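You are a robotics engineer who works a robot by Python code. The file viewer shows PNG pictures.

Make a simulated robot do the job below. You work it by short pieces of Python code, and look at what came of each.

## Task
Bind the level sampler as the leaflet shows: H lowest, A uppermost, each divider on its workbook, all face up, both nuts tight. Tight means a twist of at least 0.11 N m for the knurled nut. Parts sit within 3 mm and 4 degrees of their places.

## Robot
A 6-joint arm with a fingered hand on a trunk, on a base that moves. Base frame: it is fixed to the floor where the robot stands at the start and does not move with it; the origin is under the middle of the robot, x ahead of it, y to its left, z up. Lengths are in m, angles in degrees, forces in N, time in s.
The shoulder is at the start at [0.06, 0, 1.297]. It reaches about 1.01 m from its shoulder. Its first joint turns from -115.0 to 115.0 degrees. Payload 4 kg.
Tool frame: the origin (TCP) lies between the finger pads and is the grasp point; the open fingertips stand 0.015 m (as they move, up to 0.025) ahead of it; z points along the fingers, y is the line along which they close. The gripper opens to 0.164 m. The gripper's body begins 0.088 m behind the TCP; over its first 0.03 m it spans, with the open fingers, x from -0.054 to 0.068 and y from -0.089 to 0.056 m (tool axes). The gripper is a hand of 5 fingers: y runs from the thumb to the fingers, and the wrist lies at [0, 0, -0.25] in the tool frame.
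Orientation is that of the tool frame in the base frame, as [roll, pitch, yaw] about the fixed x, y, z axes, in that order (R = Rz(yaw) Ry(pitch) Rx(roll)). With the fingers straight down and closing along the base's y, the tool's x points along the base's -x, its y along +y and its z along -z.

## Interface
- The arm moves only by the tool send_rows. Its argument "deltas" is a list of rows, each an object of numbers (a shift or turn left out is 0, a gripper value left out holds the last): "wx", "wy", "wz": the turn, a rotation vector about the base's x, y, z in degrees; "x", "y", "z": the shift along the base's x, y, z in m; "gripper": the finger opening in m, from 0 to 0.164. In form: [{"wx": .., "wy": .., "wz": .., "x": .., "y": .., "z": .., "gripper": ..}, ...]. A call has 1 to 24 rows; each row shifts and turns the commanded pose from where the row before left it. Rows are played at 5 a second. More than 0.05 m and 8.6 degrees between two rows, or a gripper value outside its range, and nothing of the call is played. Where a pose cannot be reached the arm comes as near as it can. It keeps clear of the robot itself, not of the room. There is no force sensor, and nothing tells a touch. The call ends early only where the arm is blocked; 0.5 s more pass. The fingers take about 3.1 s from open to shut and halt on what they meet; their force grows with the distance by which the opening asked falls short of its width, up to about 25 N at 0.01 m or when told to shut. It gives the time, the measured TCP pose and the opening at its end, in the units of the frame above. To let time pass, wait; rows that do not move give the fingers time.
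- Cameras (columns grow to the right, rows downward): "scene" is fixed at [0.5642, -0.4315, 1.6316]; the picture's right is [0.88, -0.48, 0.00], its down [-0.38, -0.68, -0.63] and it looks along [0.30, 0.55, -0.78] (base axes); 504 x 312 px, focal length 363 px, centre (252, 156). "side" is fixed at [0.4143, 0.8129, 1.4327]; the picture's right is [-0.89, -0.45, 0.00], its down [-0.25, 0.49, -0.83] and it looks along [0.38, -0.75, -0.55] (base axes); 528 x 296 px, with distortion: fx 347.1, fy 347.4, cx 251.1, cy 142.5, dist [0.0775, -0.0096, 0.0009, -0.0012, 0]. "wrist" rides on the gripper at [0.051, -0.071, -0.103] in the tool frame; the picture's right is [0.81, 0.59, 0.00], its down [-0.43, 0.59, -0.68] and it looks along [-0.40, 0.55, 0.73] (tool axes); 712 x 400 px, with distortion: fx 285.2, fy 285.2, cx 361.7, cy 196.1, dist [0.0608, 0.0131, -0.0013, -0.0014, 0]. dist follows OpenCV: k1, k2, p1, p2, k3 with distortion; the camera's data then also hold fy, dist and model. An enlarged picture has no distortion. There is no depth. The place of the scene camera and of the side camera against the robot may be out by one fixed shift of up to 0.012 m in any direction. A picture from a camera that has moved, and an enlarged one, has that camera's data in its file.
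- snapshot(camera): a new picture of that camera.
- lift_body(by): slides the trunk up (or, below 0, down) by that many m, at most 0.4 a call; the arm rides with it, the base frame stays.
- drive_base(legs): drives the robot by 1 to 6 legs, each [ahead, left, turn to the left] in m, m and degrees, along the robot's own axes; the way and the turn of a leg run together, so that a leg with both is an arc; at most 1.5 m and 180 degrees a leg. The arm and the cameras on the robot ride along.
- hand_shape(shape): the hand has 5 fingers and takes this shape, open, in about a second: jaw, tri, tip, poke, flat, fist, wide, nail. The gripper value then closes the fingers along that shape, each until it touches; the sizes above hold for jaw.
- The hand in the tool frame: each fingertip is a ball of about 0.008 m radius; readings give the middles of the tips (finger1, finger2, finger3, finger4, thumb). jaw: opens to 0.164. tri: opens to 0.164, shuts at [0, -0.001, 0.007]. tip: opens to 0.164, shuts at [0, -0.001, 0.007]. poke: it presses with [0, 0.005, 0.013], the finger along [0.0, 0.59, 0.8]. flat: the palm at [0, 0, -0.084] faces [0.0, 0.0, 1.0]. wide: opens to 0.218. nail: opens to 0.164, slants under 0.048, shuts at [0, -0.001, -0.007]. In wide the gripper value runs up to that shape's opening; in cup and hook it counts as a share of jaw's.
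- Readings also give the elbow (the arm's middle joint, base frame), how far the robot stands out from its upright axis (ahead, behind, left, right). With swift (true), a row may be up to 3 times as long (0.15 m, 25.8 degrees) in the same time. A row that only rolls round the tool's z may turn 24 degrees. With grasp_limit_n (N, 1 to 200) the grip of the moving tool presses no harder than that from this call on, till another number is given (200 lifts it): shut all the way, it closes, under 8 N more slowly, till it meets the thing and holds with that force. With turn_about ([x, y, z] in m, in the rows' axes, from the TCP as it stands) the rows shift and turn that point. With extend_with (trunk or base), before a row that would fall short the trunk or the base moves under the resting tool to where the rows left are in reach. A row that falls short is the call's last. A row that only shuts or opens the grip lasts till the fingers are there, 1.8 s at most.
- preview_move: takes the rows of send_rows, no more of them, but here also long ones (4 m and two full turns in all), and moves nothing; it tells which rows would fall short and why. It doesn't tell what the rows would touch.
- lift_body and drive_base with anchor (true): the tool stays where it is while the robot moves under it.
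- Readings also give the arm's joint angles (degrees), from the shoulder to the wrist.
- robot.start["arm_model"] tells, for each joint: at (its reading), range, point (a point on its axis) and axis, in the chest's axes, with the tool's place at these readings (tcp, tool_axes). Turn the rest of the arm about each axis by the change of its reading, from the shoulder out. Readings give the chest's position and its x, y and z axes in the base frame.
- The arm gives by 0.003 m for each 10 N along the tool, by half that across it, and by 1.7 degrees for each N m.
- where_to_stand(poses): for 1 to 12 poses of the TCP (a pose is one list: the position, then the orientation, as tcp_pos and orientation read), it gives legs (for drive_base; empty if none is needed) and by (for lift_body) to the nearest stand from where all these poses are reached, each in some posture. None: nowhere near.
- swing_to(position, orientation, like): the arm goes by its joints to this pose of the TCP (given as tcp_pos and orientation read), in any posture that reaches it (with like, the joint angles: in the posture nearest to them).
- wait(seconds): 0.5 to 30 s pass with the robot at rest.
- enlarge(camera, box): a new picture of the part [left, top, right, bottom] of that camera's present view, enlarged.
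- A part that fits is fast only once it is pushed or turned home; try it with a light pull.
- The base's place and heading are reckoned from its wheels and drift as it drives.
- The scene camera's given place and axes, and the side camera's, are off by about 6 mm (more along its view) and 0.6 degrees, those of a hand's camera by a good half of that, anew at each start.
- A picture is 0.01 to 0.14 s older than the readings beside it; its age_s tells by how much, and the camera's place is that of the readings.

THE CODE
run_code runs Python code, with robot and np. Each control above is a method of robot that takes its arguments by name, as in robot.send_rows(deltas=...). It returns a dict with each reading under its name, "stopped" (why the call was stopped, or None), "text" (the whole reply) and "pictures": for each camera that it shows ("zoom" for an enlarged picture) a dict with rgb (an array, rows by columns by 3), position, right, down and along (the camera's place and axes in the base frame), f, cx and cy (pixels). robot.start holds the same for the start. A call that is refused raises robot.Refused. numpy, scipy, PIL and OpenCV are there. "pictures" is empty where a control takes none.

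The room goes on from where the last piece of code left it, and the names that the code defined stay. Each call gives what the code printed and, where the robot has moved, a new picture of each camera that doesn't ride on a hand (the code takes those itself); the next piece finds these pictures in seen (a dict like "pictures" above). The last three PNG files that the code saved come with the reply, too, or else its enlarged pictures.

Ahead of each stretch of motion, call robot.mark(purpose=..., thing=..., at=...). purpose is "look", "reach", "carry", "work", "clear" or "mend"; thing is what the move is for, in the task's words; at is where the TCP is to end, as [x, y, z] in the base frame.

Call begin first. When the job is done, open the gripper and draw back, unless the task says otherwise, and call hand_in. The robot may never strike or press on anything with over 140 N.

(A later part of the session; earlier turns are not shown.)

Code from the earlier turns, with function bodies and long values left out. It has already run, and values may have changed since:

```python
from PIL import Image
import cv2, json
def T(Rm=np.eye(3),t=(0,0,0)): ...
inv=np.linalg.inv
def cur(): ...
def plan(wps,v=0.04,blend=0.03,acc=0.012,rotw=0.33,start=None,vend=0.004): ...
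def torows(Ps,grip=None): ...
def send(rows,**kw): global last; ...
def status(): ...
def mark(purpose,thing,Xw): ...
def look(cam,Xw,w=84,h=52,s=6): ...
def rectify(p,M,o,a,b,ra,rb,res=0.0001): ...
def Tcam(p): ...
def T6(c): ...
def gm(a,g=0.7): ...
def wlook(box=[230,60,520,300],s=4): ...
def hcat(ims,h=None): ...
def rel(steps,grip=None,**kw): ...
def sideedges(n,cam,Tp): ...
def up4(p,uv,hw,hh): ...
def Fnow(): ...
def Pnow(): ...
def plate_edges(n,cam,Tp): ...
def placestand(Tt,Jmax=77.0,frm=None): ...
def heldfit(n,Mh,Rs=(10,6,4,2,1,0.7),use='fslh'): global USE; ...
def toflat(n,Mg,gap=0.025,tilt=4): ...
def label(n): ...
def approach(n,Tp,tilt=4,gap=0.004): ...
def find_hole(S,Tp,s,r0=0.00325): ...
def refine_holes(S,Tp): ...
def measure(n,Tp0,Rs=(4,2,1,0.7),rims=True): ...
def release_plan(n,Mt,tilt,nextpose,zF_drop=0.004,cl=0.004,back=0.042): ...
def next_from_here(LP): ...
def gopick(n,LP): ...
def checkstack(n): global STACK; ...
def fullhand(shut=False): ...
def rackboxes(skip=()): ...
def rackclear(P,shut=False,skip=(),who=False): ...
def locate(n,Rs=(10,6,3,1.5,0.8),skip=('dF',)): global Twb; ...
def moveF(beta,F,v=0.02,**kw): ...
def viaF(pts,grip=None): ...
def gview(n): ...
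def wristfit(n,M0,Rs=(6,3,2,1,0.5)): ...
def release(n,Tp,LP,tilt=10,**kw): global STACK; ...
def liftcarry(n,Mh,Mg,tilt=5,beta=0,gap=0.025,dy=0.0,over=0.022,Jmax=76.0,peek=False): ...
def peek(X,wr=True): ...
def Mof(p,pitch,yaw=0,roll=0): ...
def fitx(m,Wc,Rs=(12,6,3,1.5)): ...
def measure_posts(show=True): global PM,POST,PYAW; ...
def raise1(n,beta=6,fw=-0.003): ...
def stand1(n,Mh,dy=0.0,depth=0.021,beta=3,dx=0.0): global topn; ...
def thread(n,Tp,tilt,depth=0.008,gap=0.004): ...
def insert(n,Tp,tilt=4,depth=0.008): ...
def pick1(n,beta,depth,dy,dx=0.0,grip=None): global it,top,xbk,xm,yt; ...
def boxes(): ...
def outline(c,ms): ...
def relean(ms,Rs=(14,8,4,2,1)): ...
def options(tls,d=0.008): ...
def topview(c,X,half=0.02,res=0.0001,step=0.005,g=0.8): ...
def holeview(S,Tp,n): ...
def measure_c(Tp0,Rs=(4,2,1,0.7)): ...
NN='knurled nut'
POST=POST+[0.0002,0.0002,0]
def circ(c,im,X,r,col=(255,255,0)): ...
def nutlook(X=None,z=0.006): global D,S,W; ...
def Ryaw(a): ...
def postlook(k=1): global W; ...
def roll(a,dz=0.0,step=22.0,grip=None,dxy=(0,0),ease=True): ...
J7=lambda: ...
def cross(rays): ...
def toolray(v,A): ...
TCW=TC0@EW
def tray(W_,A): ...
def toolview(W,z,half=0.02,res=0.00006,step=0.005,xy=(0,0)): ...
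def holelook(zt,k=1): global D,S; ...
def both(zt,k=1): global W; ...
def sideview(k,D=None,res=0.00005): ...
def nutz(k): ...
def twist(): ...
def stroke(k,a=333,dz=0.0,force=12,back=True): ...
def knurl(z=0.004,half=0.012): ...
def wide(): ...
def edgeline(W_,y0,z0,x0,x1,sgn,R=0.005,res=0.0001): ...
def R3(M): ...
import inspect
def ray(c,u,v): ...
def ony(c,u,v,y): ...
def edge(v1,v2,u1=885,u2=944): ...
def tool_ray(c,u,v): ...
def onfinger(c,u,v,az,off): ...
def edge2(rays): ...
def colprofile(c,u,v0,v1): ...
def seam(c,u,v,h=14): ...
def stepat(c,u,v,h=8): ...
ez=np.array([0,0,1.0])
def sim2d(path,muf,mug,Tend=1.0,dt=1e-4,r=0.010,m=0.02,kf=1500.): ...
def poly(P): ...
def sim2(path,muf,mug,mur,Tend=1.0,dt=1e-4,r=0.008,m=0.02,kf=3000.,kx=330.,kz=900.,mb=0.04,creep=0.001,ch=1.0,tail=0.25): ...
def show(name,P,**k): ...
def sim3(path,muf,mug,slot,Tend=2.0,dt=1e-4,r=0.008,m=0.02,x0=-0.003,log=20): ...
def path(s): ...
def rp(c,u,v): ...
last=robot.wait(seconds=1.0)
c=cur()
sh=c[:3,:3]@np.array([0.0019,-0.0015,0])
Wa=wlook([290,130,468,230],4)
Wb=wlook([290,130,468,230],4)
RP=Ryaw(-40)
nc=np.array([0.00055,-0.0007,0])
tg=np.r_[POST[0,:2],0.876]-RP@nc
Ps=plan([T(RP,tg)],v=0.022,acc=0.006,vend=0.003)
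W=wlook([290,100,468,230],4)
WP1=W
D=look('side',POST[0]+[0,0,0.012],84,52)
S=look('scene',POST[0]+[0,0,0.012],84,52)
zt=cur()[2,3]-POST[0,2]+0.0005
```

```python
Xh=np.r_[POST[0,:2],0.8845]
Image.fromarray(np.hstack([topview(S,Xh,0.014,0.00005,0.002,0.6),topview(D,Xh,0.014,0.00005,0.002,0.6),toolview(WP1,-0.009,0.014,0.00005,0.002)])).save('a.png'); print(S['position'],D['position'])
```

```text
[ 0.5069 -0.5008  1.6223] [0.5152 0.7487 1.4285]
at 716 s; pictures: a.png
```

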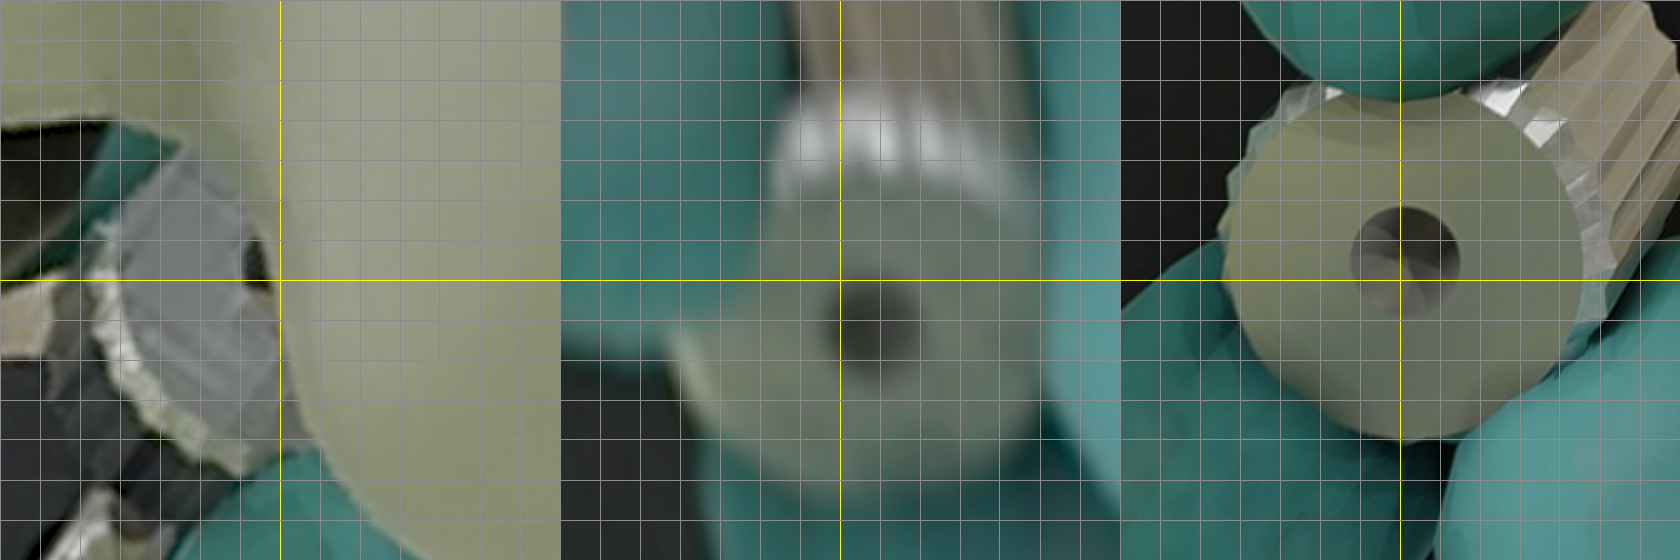

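```python
rel([(-0.0002,0,-0.003),(-0.0003,-0.0001,-0.006),(0,0,-0.005),(0,0,-0.0025)]); status()
def holes(z):
    global S,D,W
    Xh=np.r_[POST[0,:2],z]; D=look('side',Xh,84,52); S=look('scene',Xh,84,52); W=wlook([290,130,468,230],4)
    Image.fromarray(np.hstack([topview(S,Xh,0.014,0.00005,0.002,0.6),topview(D,Xh,0.014,0.00005,0.002,0.6),toolview(W,-0.009,0.014,0.00005,0.002)])).save('a.png')
    Image.fromarray(np.hstack([sideview(0,D,0.00006)])).save('b.png')
holes(0.8694)
```

```text
t 717.3 tcp(w) [ 0.6992 -0.1935  0.8611] open 0.0155 J [-14.4, 51.5, 0.0, 111.3, 0.1, 17.2, 48.4] chest z 1.2963 stopped None
at 717 s; pictures: scene, side, a.png, b.png
```

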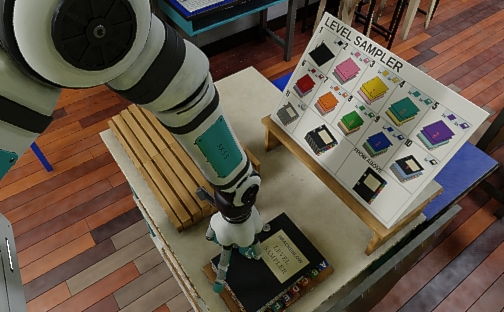

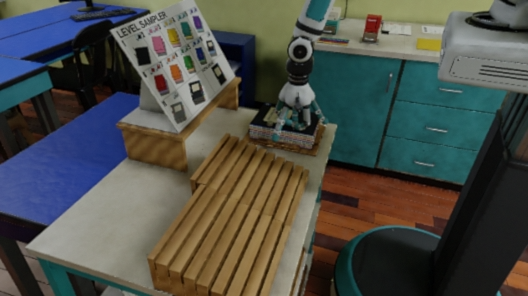

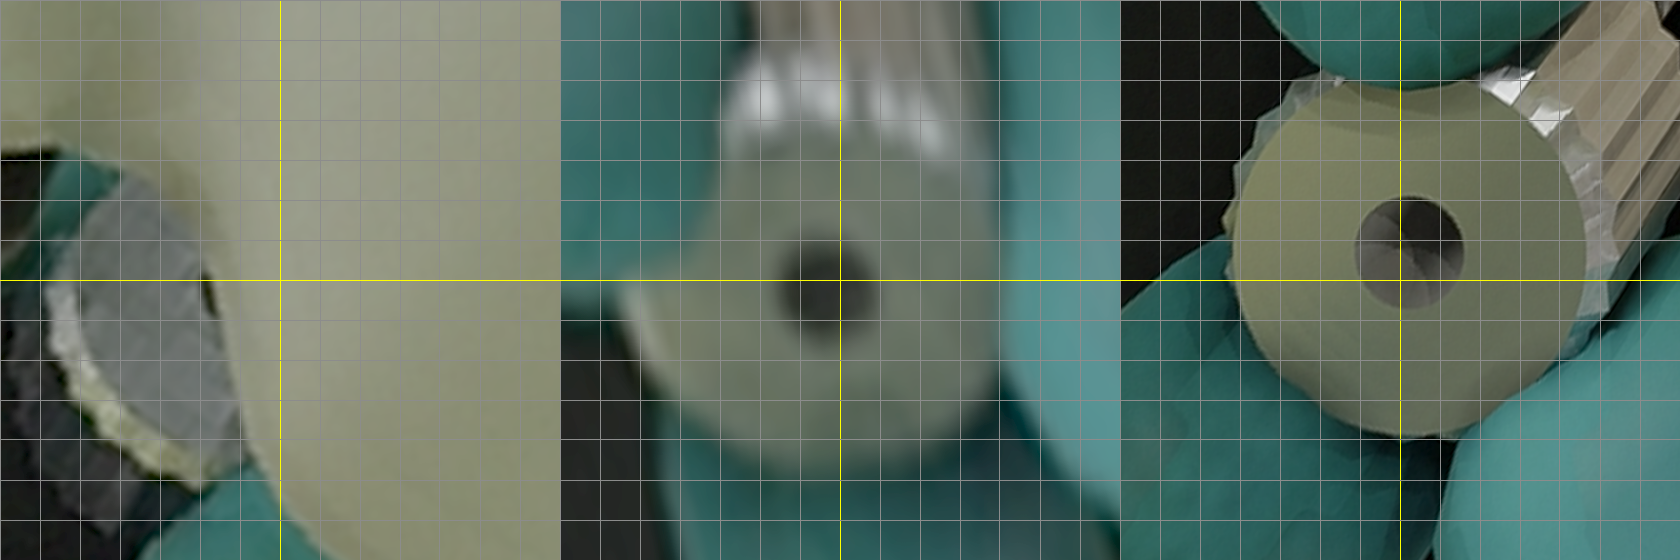

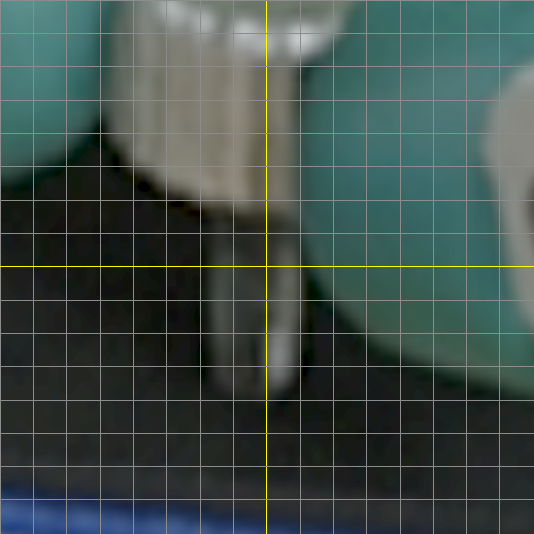

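```python
mark('carry',NN,[POST[0,0],POST[0,1],0.849])
rel([(0.0009,0.0004,-0.0006),(0.0002,0.0001,-0.001),(0,0,-0.0015),(0,0,-0.002),(0,0,-0.002),(0,0,-0.002),(0,0,-0.0015)]); status(); print(np.array(last['fingertips']))
holes(0.859); print(nutz(0)[:3])
```

```text
t 719.0 tcp(w) [ 0.7002 -0.1932  0.8492] open 0.0158 J [-14.4, 53.3, 0.0, 110.1, 0.1, 16.6, 48.4] chest z 1.2964 stopped None
[[ 0.0932 -0.031   0.0037]
 [ 0.0087  0.012  -0.0078]
 [-0.0083  0.0112 -0.0081]
 [-0.0973 -0.0326  0.0026]
 [ 0.0003 -0.0161 -0.0075]]
(np.float64(0.85935), np.float64(-0.7), 0.98)
at 719 s; pictures: scene, side, a.png, b.png
```

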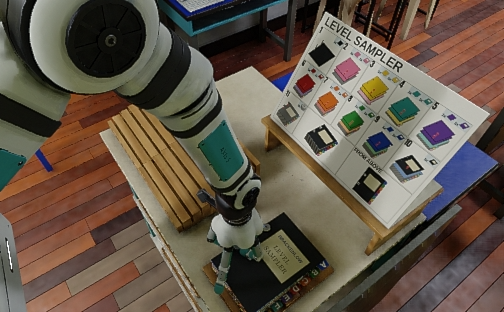

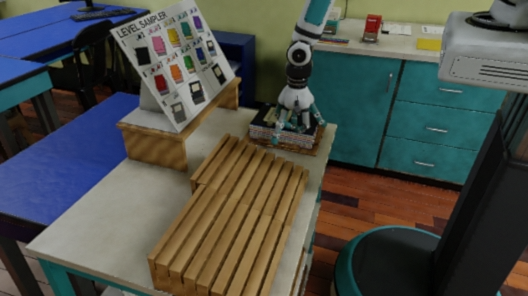

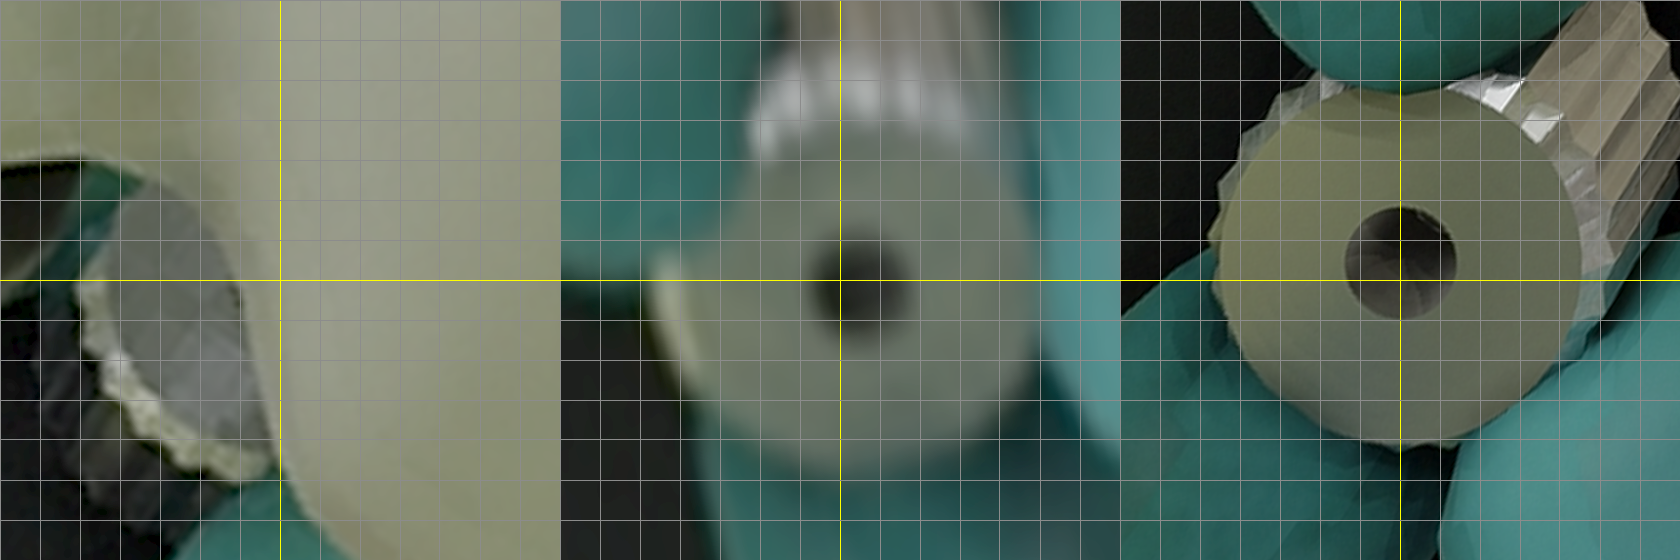

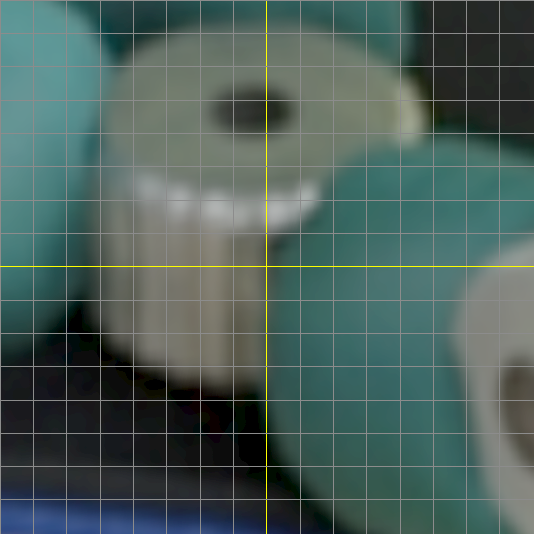

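```python
mark('clear',NN,[0.70,-0.193,0.888])
send([dict(z=-0.0005),dict(gripper=0.032)]); rel([0.005*ez,0.011*ez,0.014*ez,0.009*ez]); print('nut top',nutz(0)[:3])
mark('reach',NN,[0.70,-0.193,0.862])
last=robot.hand_shape(shape='jaw'); status()
c=cur(); a=J7()+166.5
rows=roll(a,step=19,grip=0.031,dxy=(POST[0,0]-c[0,3],POST[0,1]-c[1,3])); print(len(rows))
send(rows,grasp_limit_n=12); status()
dz=0.869-cur()[2,3]; rel([dz*0.25*ez,dz*0.45*ez,dz*0.3*ez]); status(); print(twist())
W=wlook([290,130,468,230],4); zt=cur()[2,3]-0.859+0.0005
D=look('side',np.r_[POST[0,:2],0.859],84,52); S=look('scene',np.r_[POST[0,:2],0.859],84,52)
Image.fromarray(hcat([gm(W['rgb'],0.6),toolview(W,zt,0.014,0.00005,0.002)],560)).save('b.png'); Image.fromarray(hcat([gm(S['rgb'],0.7),gm(D['rgb'],0.7)],560)).save('a.png'); print(zt)
```

```text
nut top (np.float64(0.8594), np.float64(-0.9), 1.25)
t 723.0 tcp(w) [ 0.7006 -0.1926  0.8859] open 0.1551 J [-14.5, 47.7, 0.0, 112.7, 0.0, 19.5, 48.5] chest z 1.2963 stopped None
13
t 726.3 tcp(w) [ 0.7017 -0.1955  0.8878] open 0.0321 J [-14.3, 47.5, 0.0, 112.9, 0.0, 19.7, -166.9] chest z 1.2963 stopped None
t 727.4 tcp(w) [ 0.7011 -0.1934  0.8692] open 0.0324 J [-14.4, 50.4, 0.0, 111.5, 0.1, 18.2, -166.7] chest z 1.2963 stopped None
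(np.float64(-0.5), np.float64(23.4), array([-0.2, -0.2,  6.4]))
0.010699999999999987
at 727 s; pictures: scene, side, b.png, a.png
```

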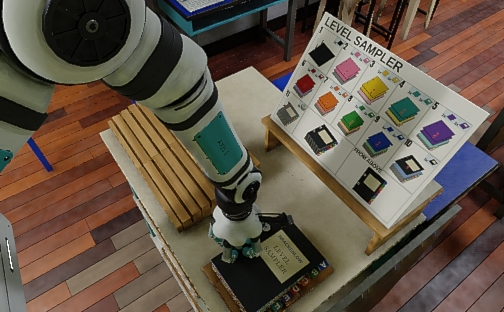

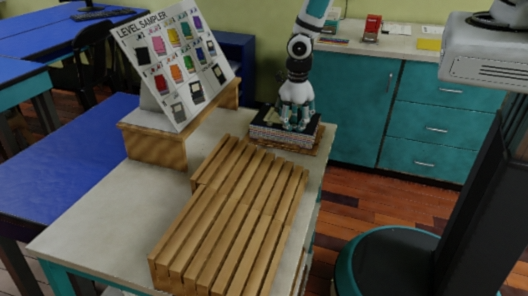

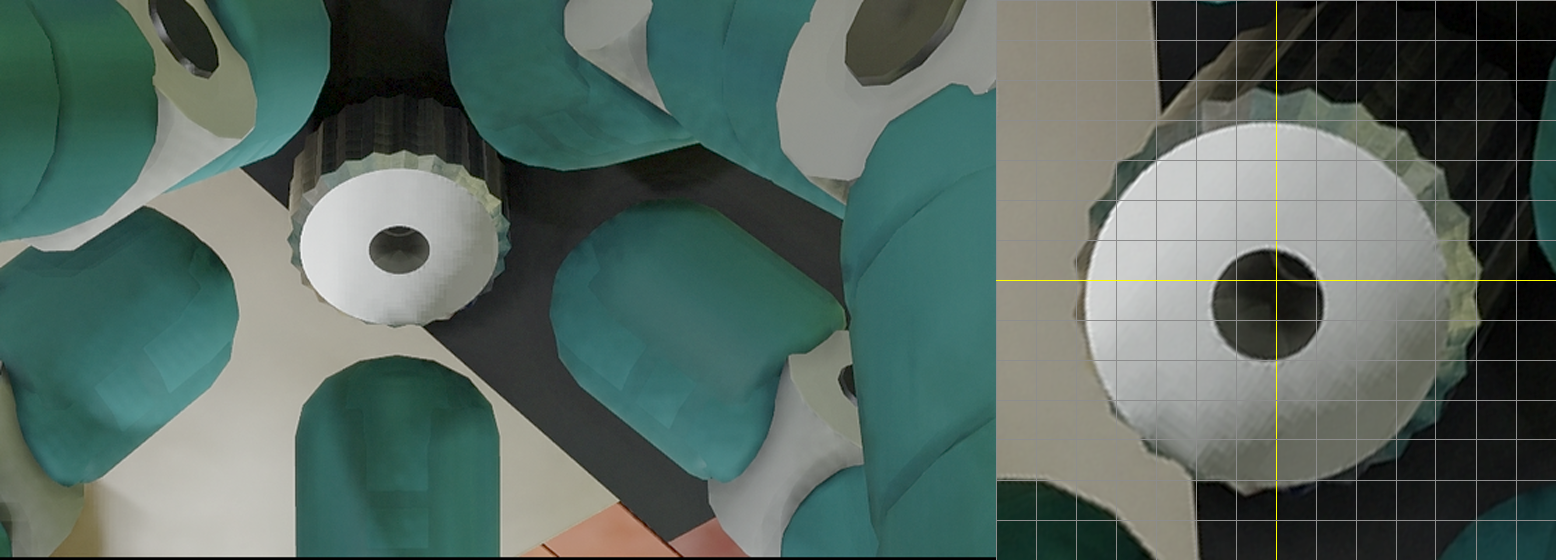

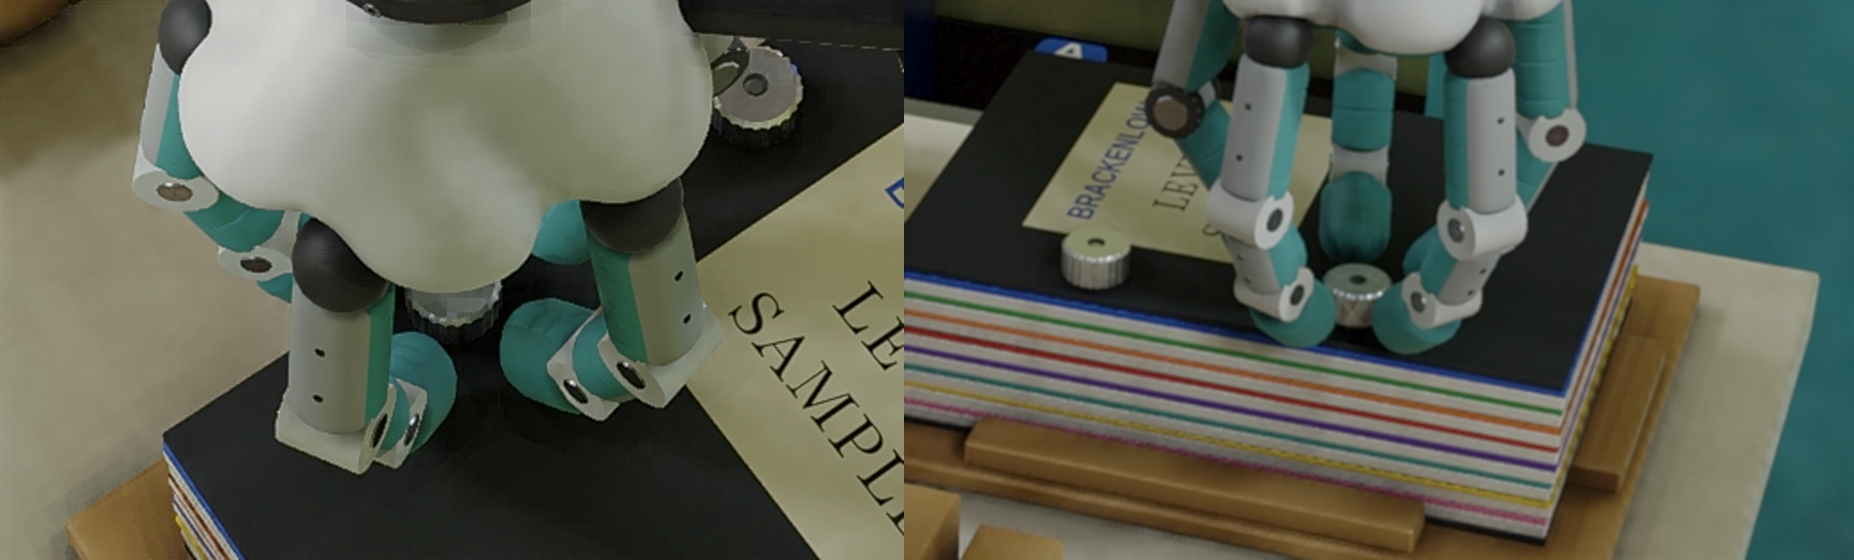

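```python
mark('work',NN,[POST[0,0],POST[0,1],0.862])
rel([(-0.0006,0.0003,-0.003),(-0.0003,0.0002,-0.002),(0,0,-0.001)]); status()
SHOTS=[]; JC=J7(); stroke(0,a=333,dz=-0.001,force=12)
W=wlook([290,130,468,230],4); Image.fromarray(hcat([SHOTS[-1],toolview(W,0.004,0.014,0.00005,0.002)],560)).save('b.png')
```

```text
t 728.1 tcp(w) [ 0.7004 -0.1924  0.8631] open 0.0324 J [-14.5, 51.1, 0.0, 111.4, 0.1, 17.6, -166.6] chest z 1.2963 stopped None
end of stroke: J7 167.4 of 166.4 z 0.8618 (np.float64(0.5), np.float64(15.1), array([ 0.4, -0.3,  6.6])) None
back: J7 -168.0 z 0.8615 nut top (np.float64(0.8592), np.float64(-0.6), 0.93) t 737.5
at 738 s; pictures: scene, side, b.png
```

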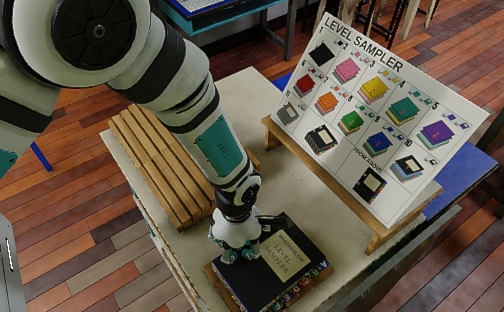

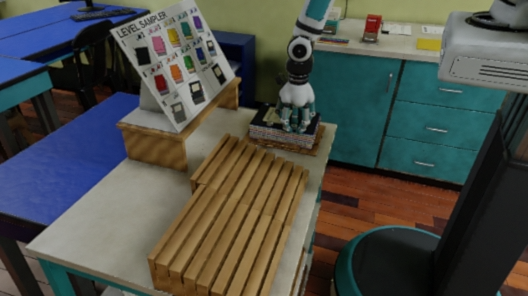

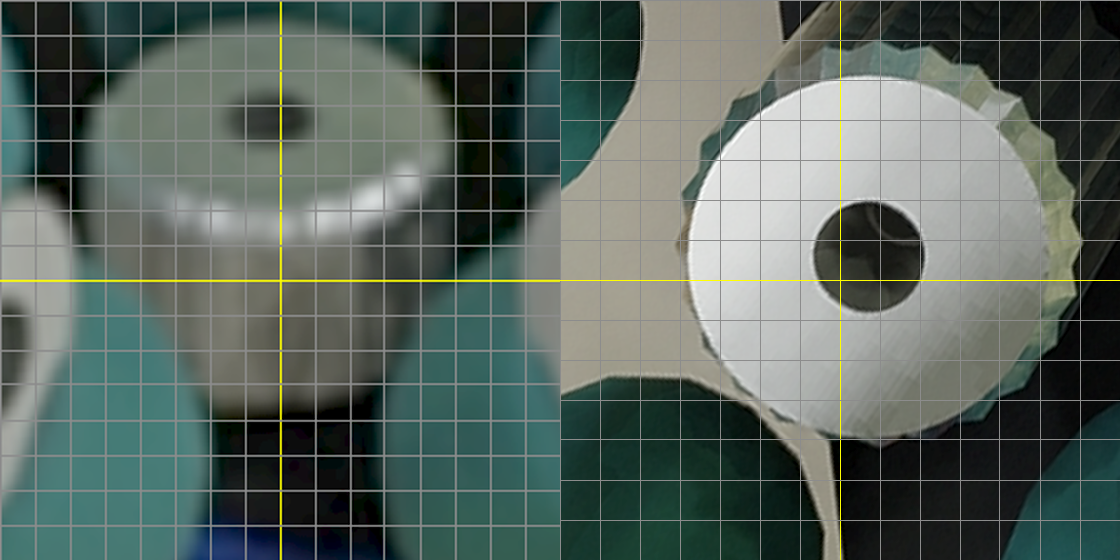

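```python
def tipview(): 
    W=wlook([330,160,400,200],6); return toolview(W,cur()[2,3]-0.8585+0.0005,0.006,0.00002,0.001)
TV=[tipview()]; print('nut1',nutz(1)[:3])
rel([(0.0004,-0.0005,0)]); JC=J7(); stroke(0,a=332,dz=-0.0005,force=12); TV.append(tipview()); print('nut1',nutz(1)[:3])
Image.fromarray(hcat([SHOTS[-1]]+TV,560)).save('b.png')
```

```text
nut1 (np.float64(0.8549), np.float64(0.4), 0.97)
end of stroke: J7 165.1 of 164.1 z 0.8608 (np.float64(-10.7), np.float64(12.7), array([1.1, 1. , 4.5])) None
back: J7 -167.1 z 0.8606 nut top (np.float64(0.859), np.float64(-0.3), 0.91) t 746.7
nut1 (np.float64(0.8552), np.float64(0.7), 0.9)
at 747 s; pictures: scene, side, b.png
```

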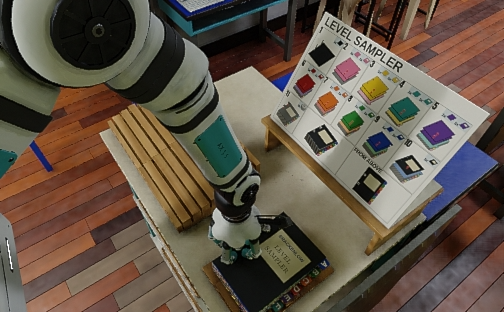

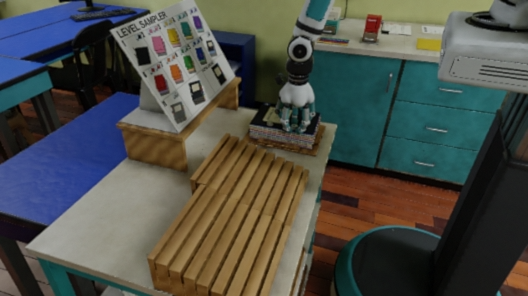

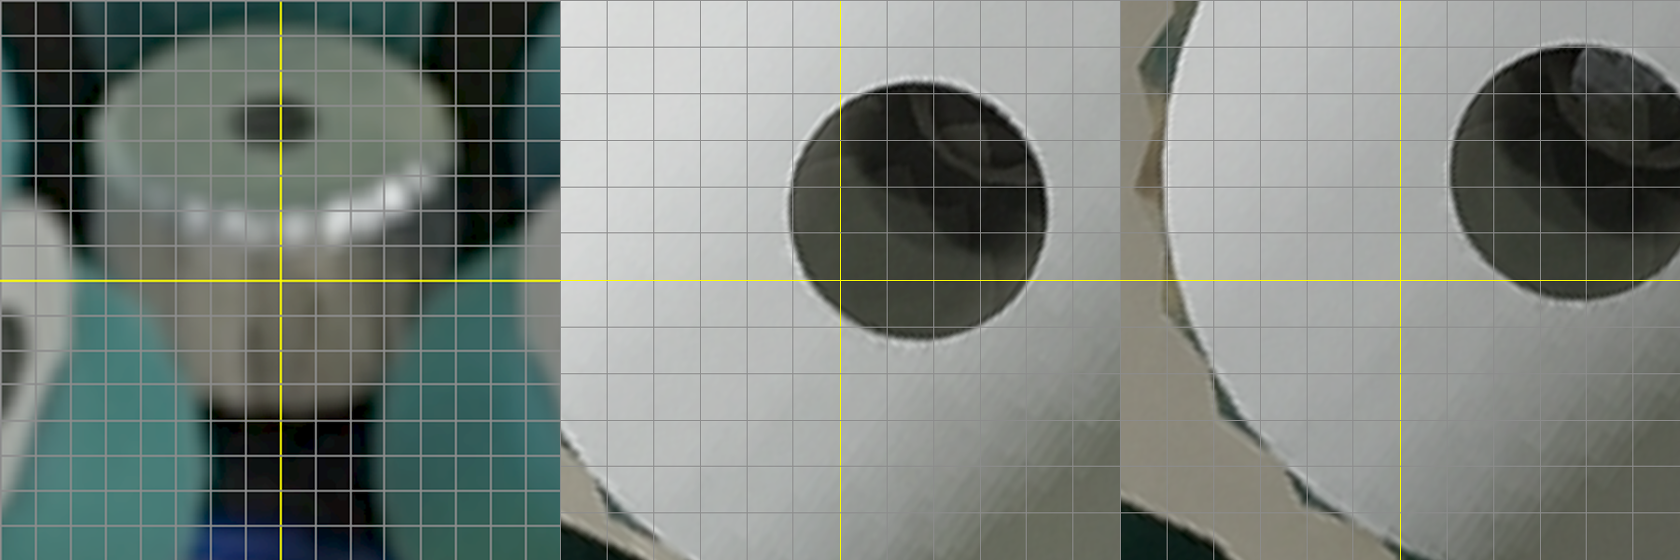

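```python
status()
X1=np.array([0.7811,-0.1928,0.856]); S=look('scene',np.array([0.73,-0.22,0.85]),110,68); D=look('side',np.array([0.74,-0.2,0.84]),100,56)
Xh=np.r_[POST[0,:2],0.858]
Image.fromarray(np.hstack([topview(S,X1,0.014,0.00006,0.002),topview(S,Xh,0.014,0.00006,0.002),topview(D,X1,0.014,0.00006,0.002,0.6),topview(D,Xh,0.014,0.00006,0.002,0.6)])).save('a.png')
Image.fromarray(hcat([gm(S['rgb'],0.7),gm(D['rgb'],0.7)],560)).save('b.png')
W=wlook([290,130,468,230],4); Image.fromarray(hcat([gm(W['rgb'],0.6),toolview(W,0.003,0.016,0.00005,0.002)],600)).save('c.png')
```

```text
t 746.7 tcp(w) [ 0.7002 -0.1927  0.8606] open 0.0321 J [-14.5, 51.3, 0.0, 111.4, 0.6, 17.3, -167.1] chest z 1.2967 stopped None
at 747 s; pictures: a.png, b.png, c.png
```

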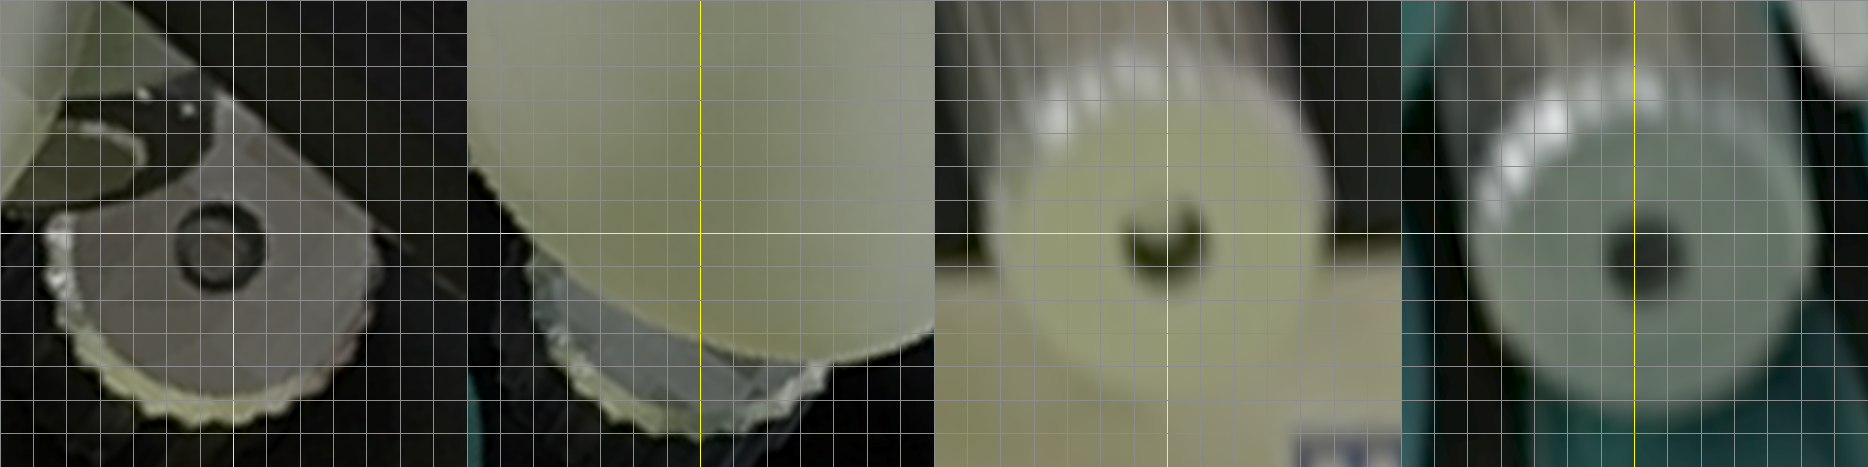

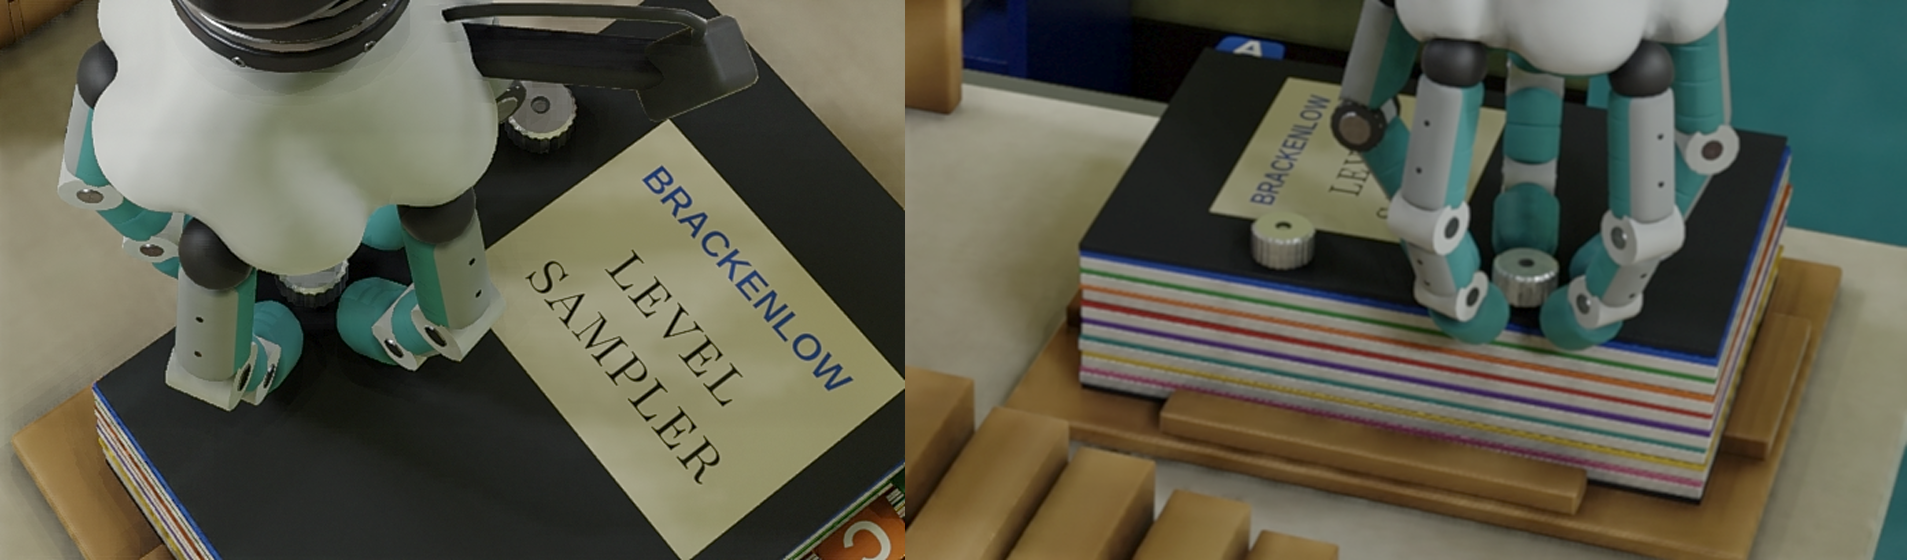

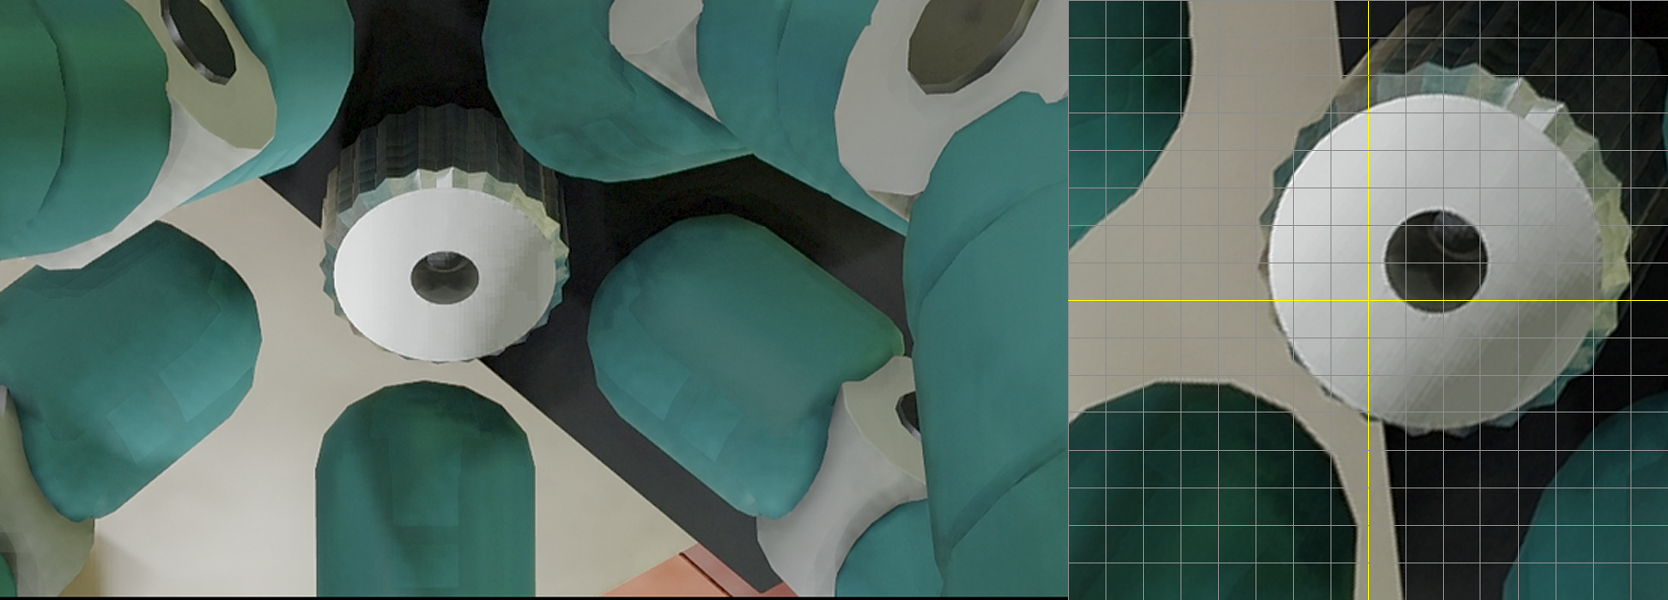

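```python
POST[0,:2]=[0.6999,-0.1945]; POST[1,:2]=[0.7803,-0.1937]
rel([(0,0,0.002),(0,-0.0012,0.0012)]); status()
def nutface(z0=0.006):
    """centre and depth of the nut's top face in the tool frame, from its hole"""
    W=wlook([320,140,410,210],6); res=0.00004; r=(-0.012,0.012)
    g=rectify(W,Tcam(W)@inv(TCW),[0,0,z0],[1,0,0],[0,1,0],r,r,res).astype(np.float32).mean(2); g=cv2.GaussianBlur(g,(0,0),1.5); gy,gx=np.gradient(g)
    th=np.linspace(0,2*np.pi,90,endpoint=False); best=(-1,)
    def sc(cx,cy,R):
        u=(cx+R*np.cos(th)); v=(cy+R*np.sin(th)); ok=(u>1)&(u<598)&(v>1)&(v<598)
        a=cv2.remap(gx,u[None].astype(np.float32),v[None].astype(np.float32),1)[0]*np.cos(th)+cv2.remap(gy,u[None].astype(np.float32),v[None].astype(np.float32),1)[0]*np.sin(th); return a*ok
    for cx in range(180,421,4):
        for cy in range(180,421,4):
            s=np.minimum(sc(cx,cy,69),6).mean()
            if s>best[0]: best=(s,cx,cy)
    from scipy.optimize import minimize
    o=minimize(lambda p:-sc(*p).mean(),[best[1],best[2],69],method='Nelder-Mead').x
    Rs=np.arange(205,245,0.25); sR=[np.sqrt(np.abs(sc(o[0],o[1],R))).mean() for R in Rs]; R=Rs[int(np.argmax(sR))]*res
    cam=TCW[:3,3]; k=0.009/R; P=cam+(np.array([r[0]+o[0]*res,r[0]+o[1]*res,z0])-cam)*k
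    return (P*1000).round(2),round(o[2]*res*k*2000,2),W
P_,hd,W=nutface(); print(P_,hd); Image.fromarray(toolview(W,P_[2]/1000,0.012,0.00004,0.002)).save('a.png')
```

```text
t 747.3 tcp(w) [ 0.699  -0.1944  0.8649] open 0.0321 J [-14.3, 50.9, 0.0, 111.6, 0.5, 17.5, -167.2] chest z 1.2967 stopped None
[ 1.43 -1.35  6.74] 5.55
at 747 s; pictures: scene, side, a.png
```

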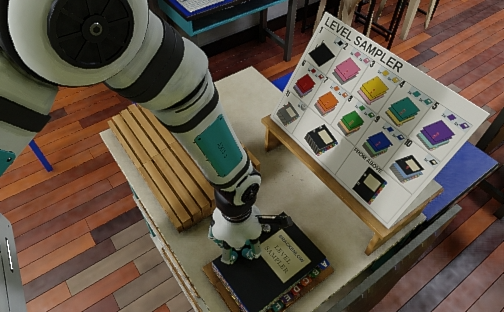

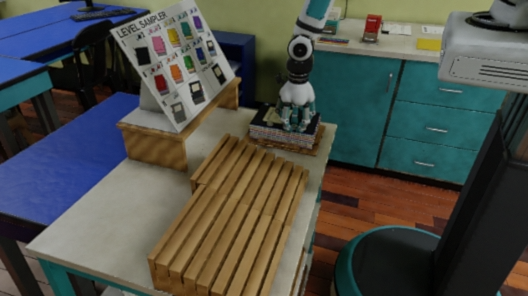

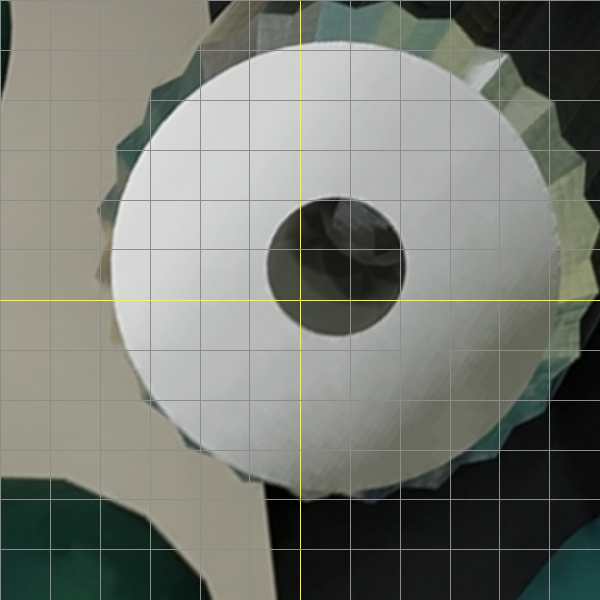

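```python
mark('work',NN,[POST[0,0],POST[0,1],0.8638])
rel([(0.0008,-0.0009,-0.0009)]); JC=J7(); stroke(0,a=332,dz=0.0,force=10)
P_,hd,W=nutface(); print(P_,hd,'nut1',nutz(1)[:3]); Image.fromarray(toolview(W,P_[2]/1000,0.012,0.00004,0.002)).save('a.png')
```

```text
end of stroke: J7 164.1 of 164.7 z 0.8638 (np.float64(0.0), np.float64(15.0), array([-0.2,  0.8,  5.9])) None
back: J7 -167.8 z 0.8632 nut top (np.float64(0.85755), np.float64(-1.1), 0.91) t 757.0
[0.28 0.88 6.87] 5.56 nut1 (np.float64(0.85625), np.float64(-1.0), 0.94)
at 757 s; pictures: scene, side, a.png
```

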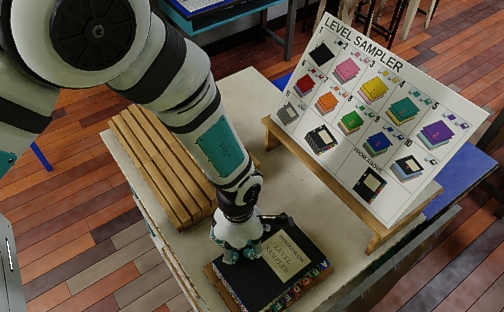

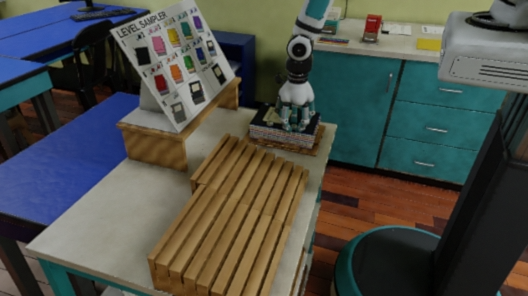

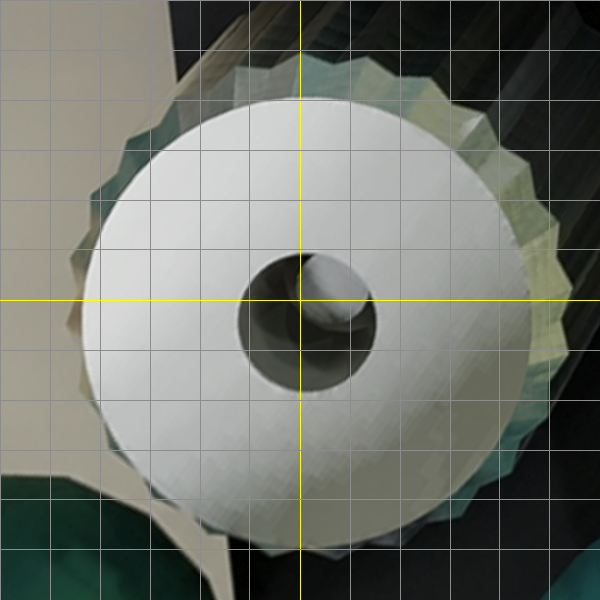

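```python
rel([(-0.0005,0.0001,-0.0005)]); JC=J7(); stroke(0,a=332,dz=0.0,force=10)
P_,hd,W=nutface(); print(P_,hd,'nut1',nutz(1)[:3]); Image.fromarray(toolview(W,P_[2]/1000,0.012,0.00004,0.002)).save('a.png')
```

```text
end of stroke: J7 165.7 of 164.3 z 0.862 (np.float64(-0.1), np.float64(14.7), array([ 0.3, -0.1,  6.2])) None
back: J7 -167.3 z 0.8621 nut top (np.float64(0.85695), np.float64(-1.0), 0.81) t 766.7
[ 0.75 -0.66  6.74] 5.56 nut1 (np.float64(0.85625), np.float64(-1.0), 0.95)
at 767 s; pictures: scene, side, a.png
```

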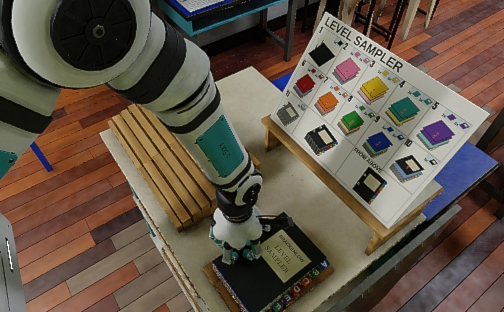

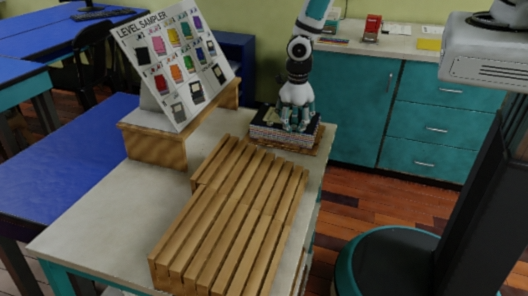

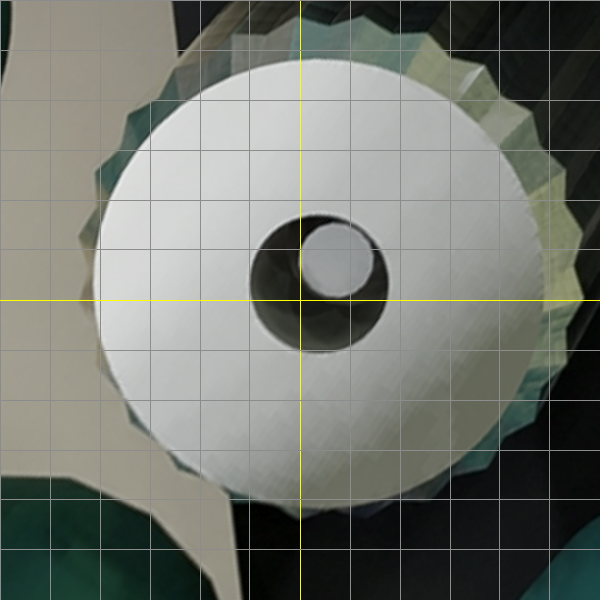

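```python
JC=J7(); send([dict(gripper=0.0)]+roll(-190,step=22),grasp_limit_n=12); print(J7(),twist(),cur()[2,3].round(4))
while twist()[0]>-4 and J7()<135:
    send(roll(-28,step=15,ease=False)); print(J7(),twist(),cur()[2,3].round(4))
W=wlook([320,140,410,210],6); Image.fromarray(toolview(W,0.007,0.012,0.00004,0.002)).save('a.png'); print(np.array(last['fingertips']))
```

```text
23.3 (np.float64(-8.0), np.float64(15.0), array([ 0.8, -0.4,  7.2])) 0.8619
[[ 0.014  -0.0071  0.0069]
 [ 0.0113  0.0101  0.008 ]
 [-0.0067  0.0128  0.0071]
 [-0.0143 -0.0023  0.0075]
 [-0.0004 -0.0153  0.0066]]
at 770 s; pictures: scene, side, a.png
```

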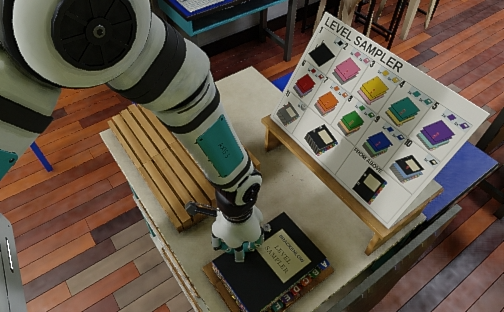

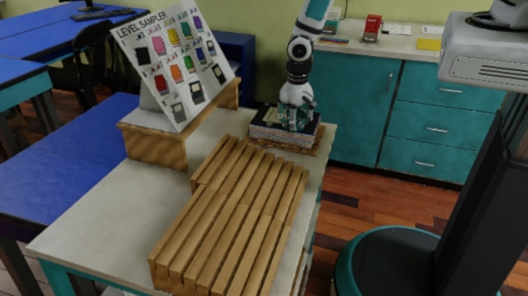

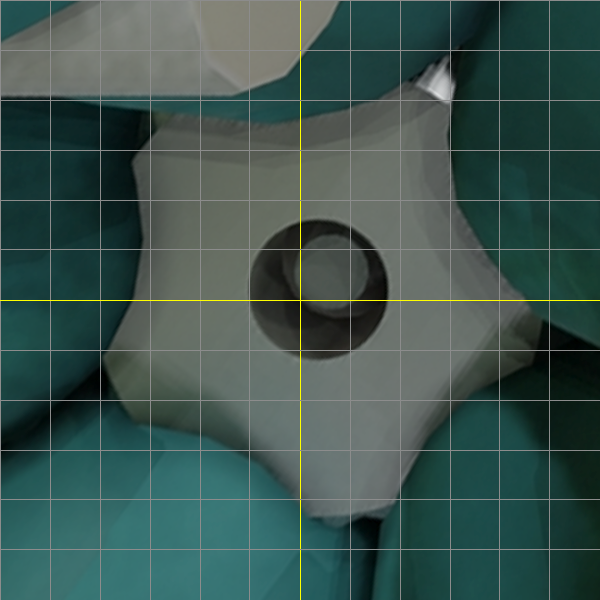

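```python
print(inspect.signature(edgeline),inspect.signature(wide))
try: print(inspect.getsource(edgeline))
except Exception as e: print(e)
Ww=wlook([0,0,712,400],2.0); Image.fromarray(gm(Ww['rgb'],0.6)).save('b.png')
```

```text
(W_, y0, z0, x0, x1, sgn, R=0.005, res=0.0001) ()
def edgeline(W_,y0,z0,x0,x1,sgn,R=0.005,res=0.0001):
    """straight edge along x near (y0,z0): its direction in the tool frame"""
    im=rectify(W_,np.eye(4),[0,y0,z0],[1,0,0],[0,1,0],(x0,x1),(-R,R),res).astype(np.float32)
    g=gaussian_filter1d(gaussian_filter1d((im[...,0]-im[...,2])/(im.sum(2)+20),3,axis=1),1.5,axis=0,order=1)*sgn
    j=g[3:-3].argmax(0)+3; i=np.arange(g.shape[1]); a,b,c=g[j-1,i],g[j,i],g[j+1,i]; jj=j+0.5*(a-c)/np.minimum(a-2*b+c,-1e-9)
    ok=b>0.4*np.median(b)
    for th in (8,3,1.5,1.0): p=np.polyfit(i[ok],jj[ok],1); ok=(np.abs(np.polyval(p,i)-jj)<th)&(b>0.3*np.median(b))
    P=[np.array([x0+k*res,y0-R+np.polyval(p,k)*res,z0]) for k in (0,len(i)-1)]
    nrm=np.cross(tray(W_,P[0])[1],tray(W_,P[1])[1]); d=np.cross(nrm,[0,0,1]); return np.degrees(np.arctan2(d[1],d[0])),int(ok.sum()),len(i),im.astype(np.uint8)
at 770 s; pictures: b.png
```

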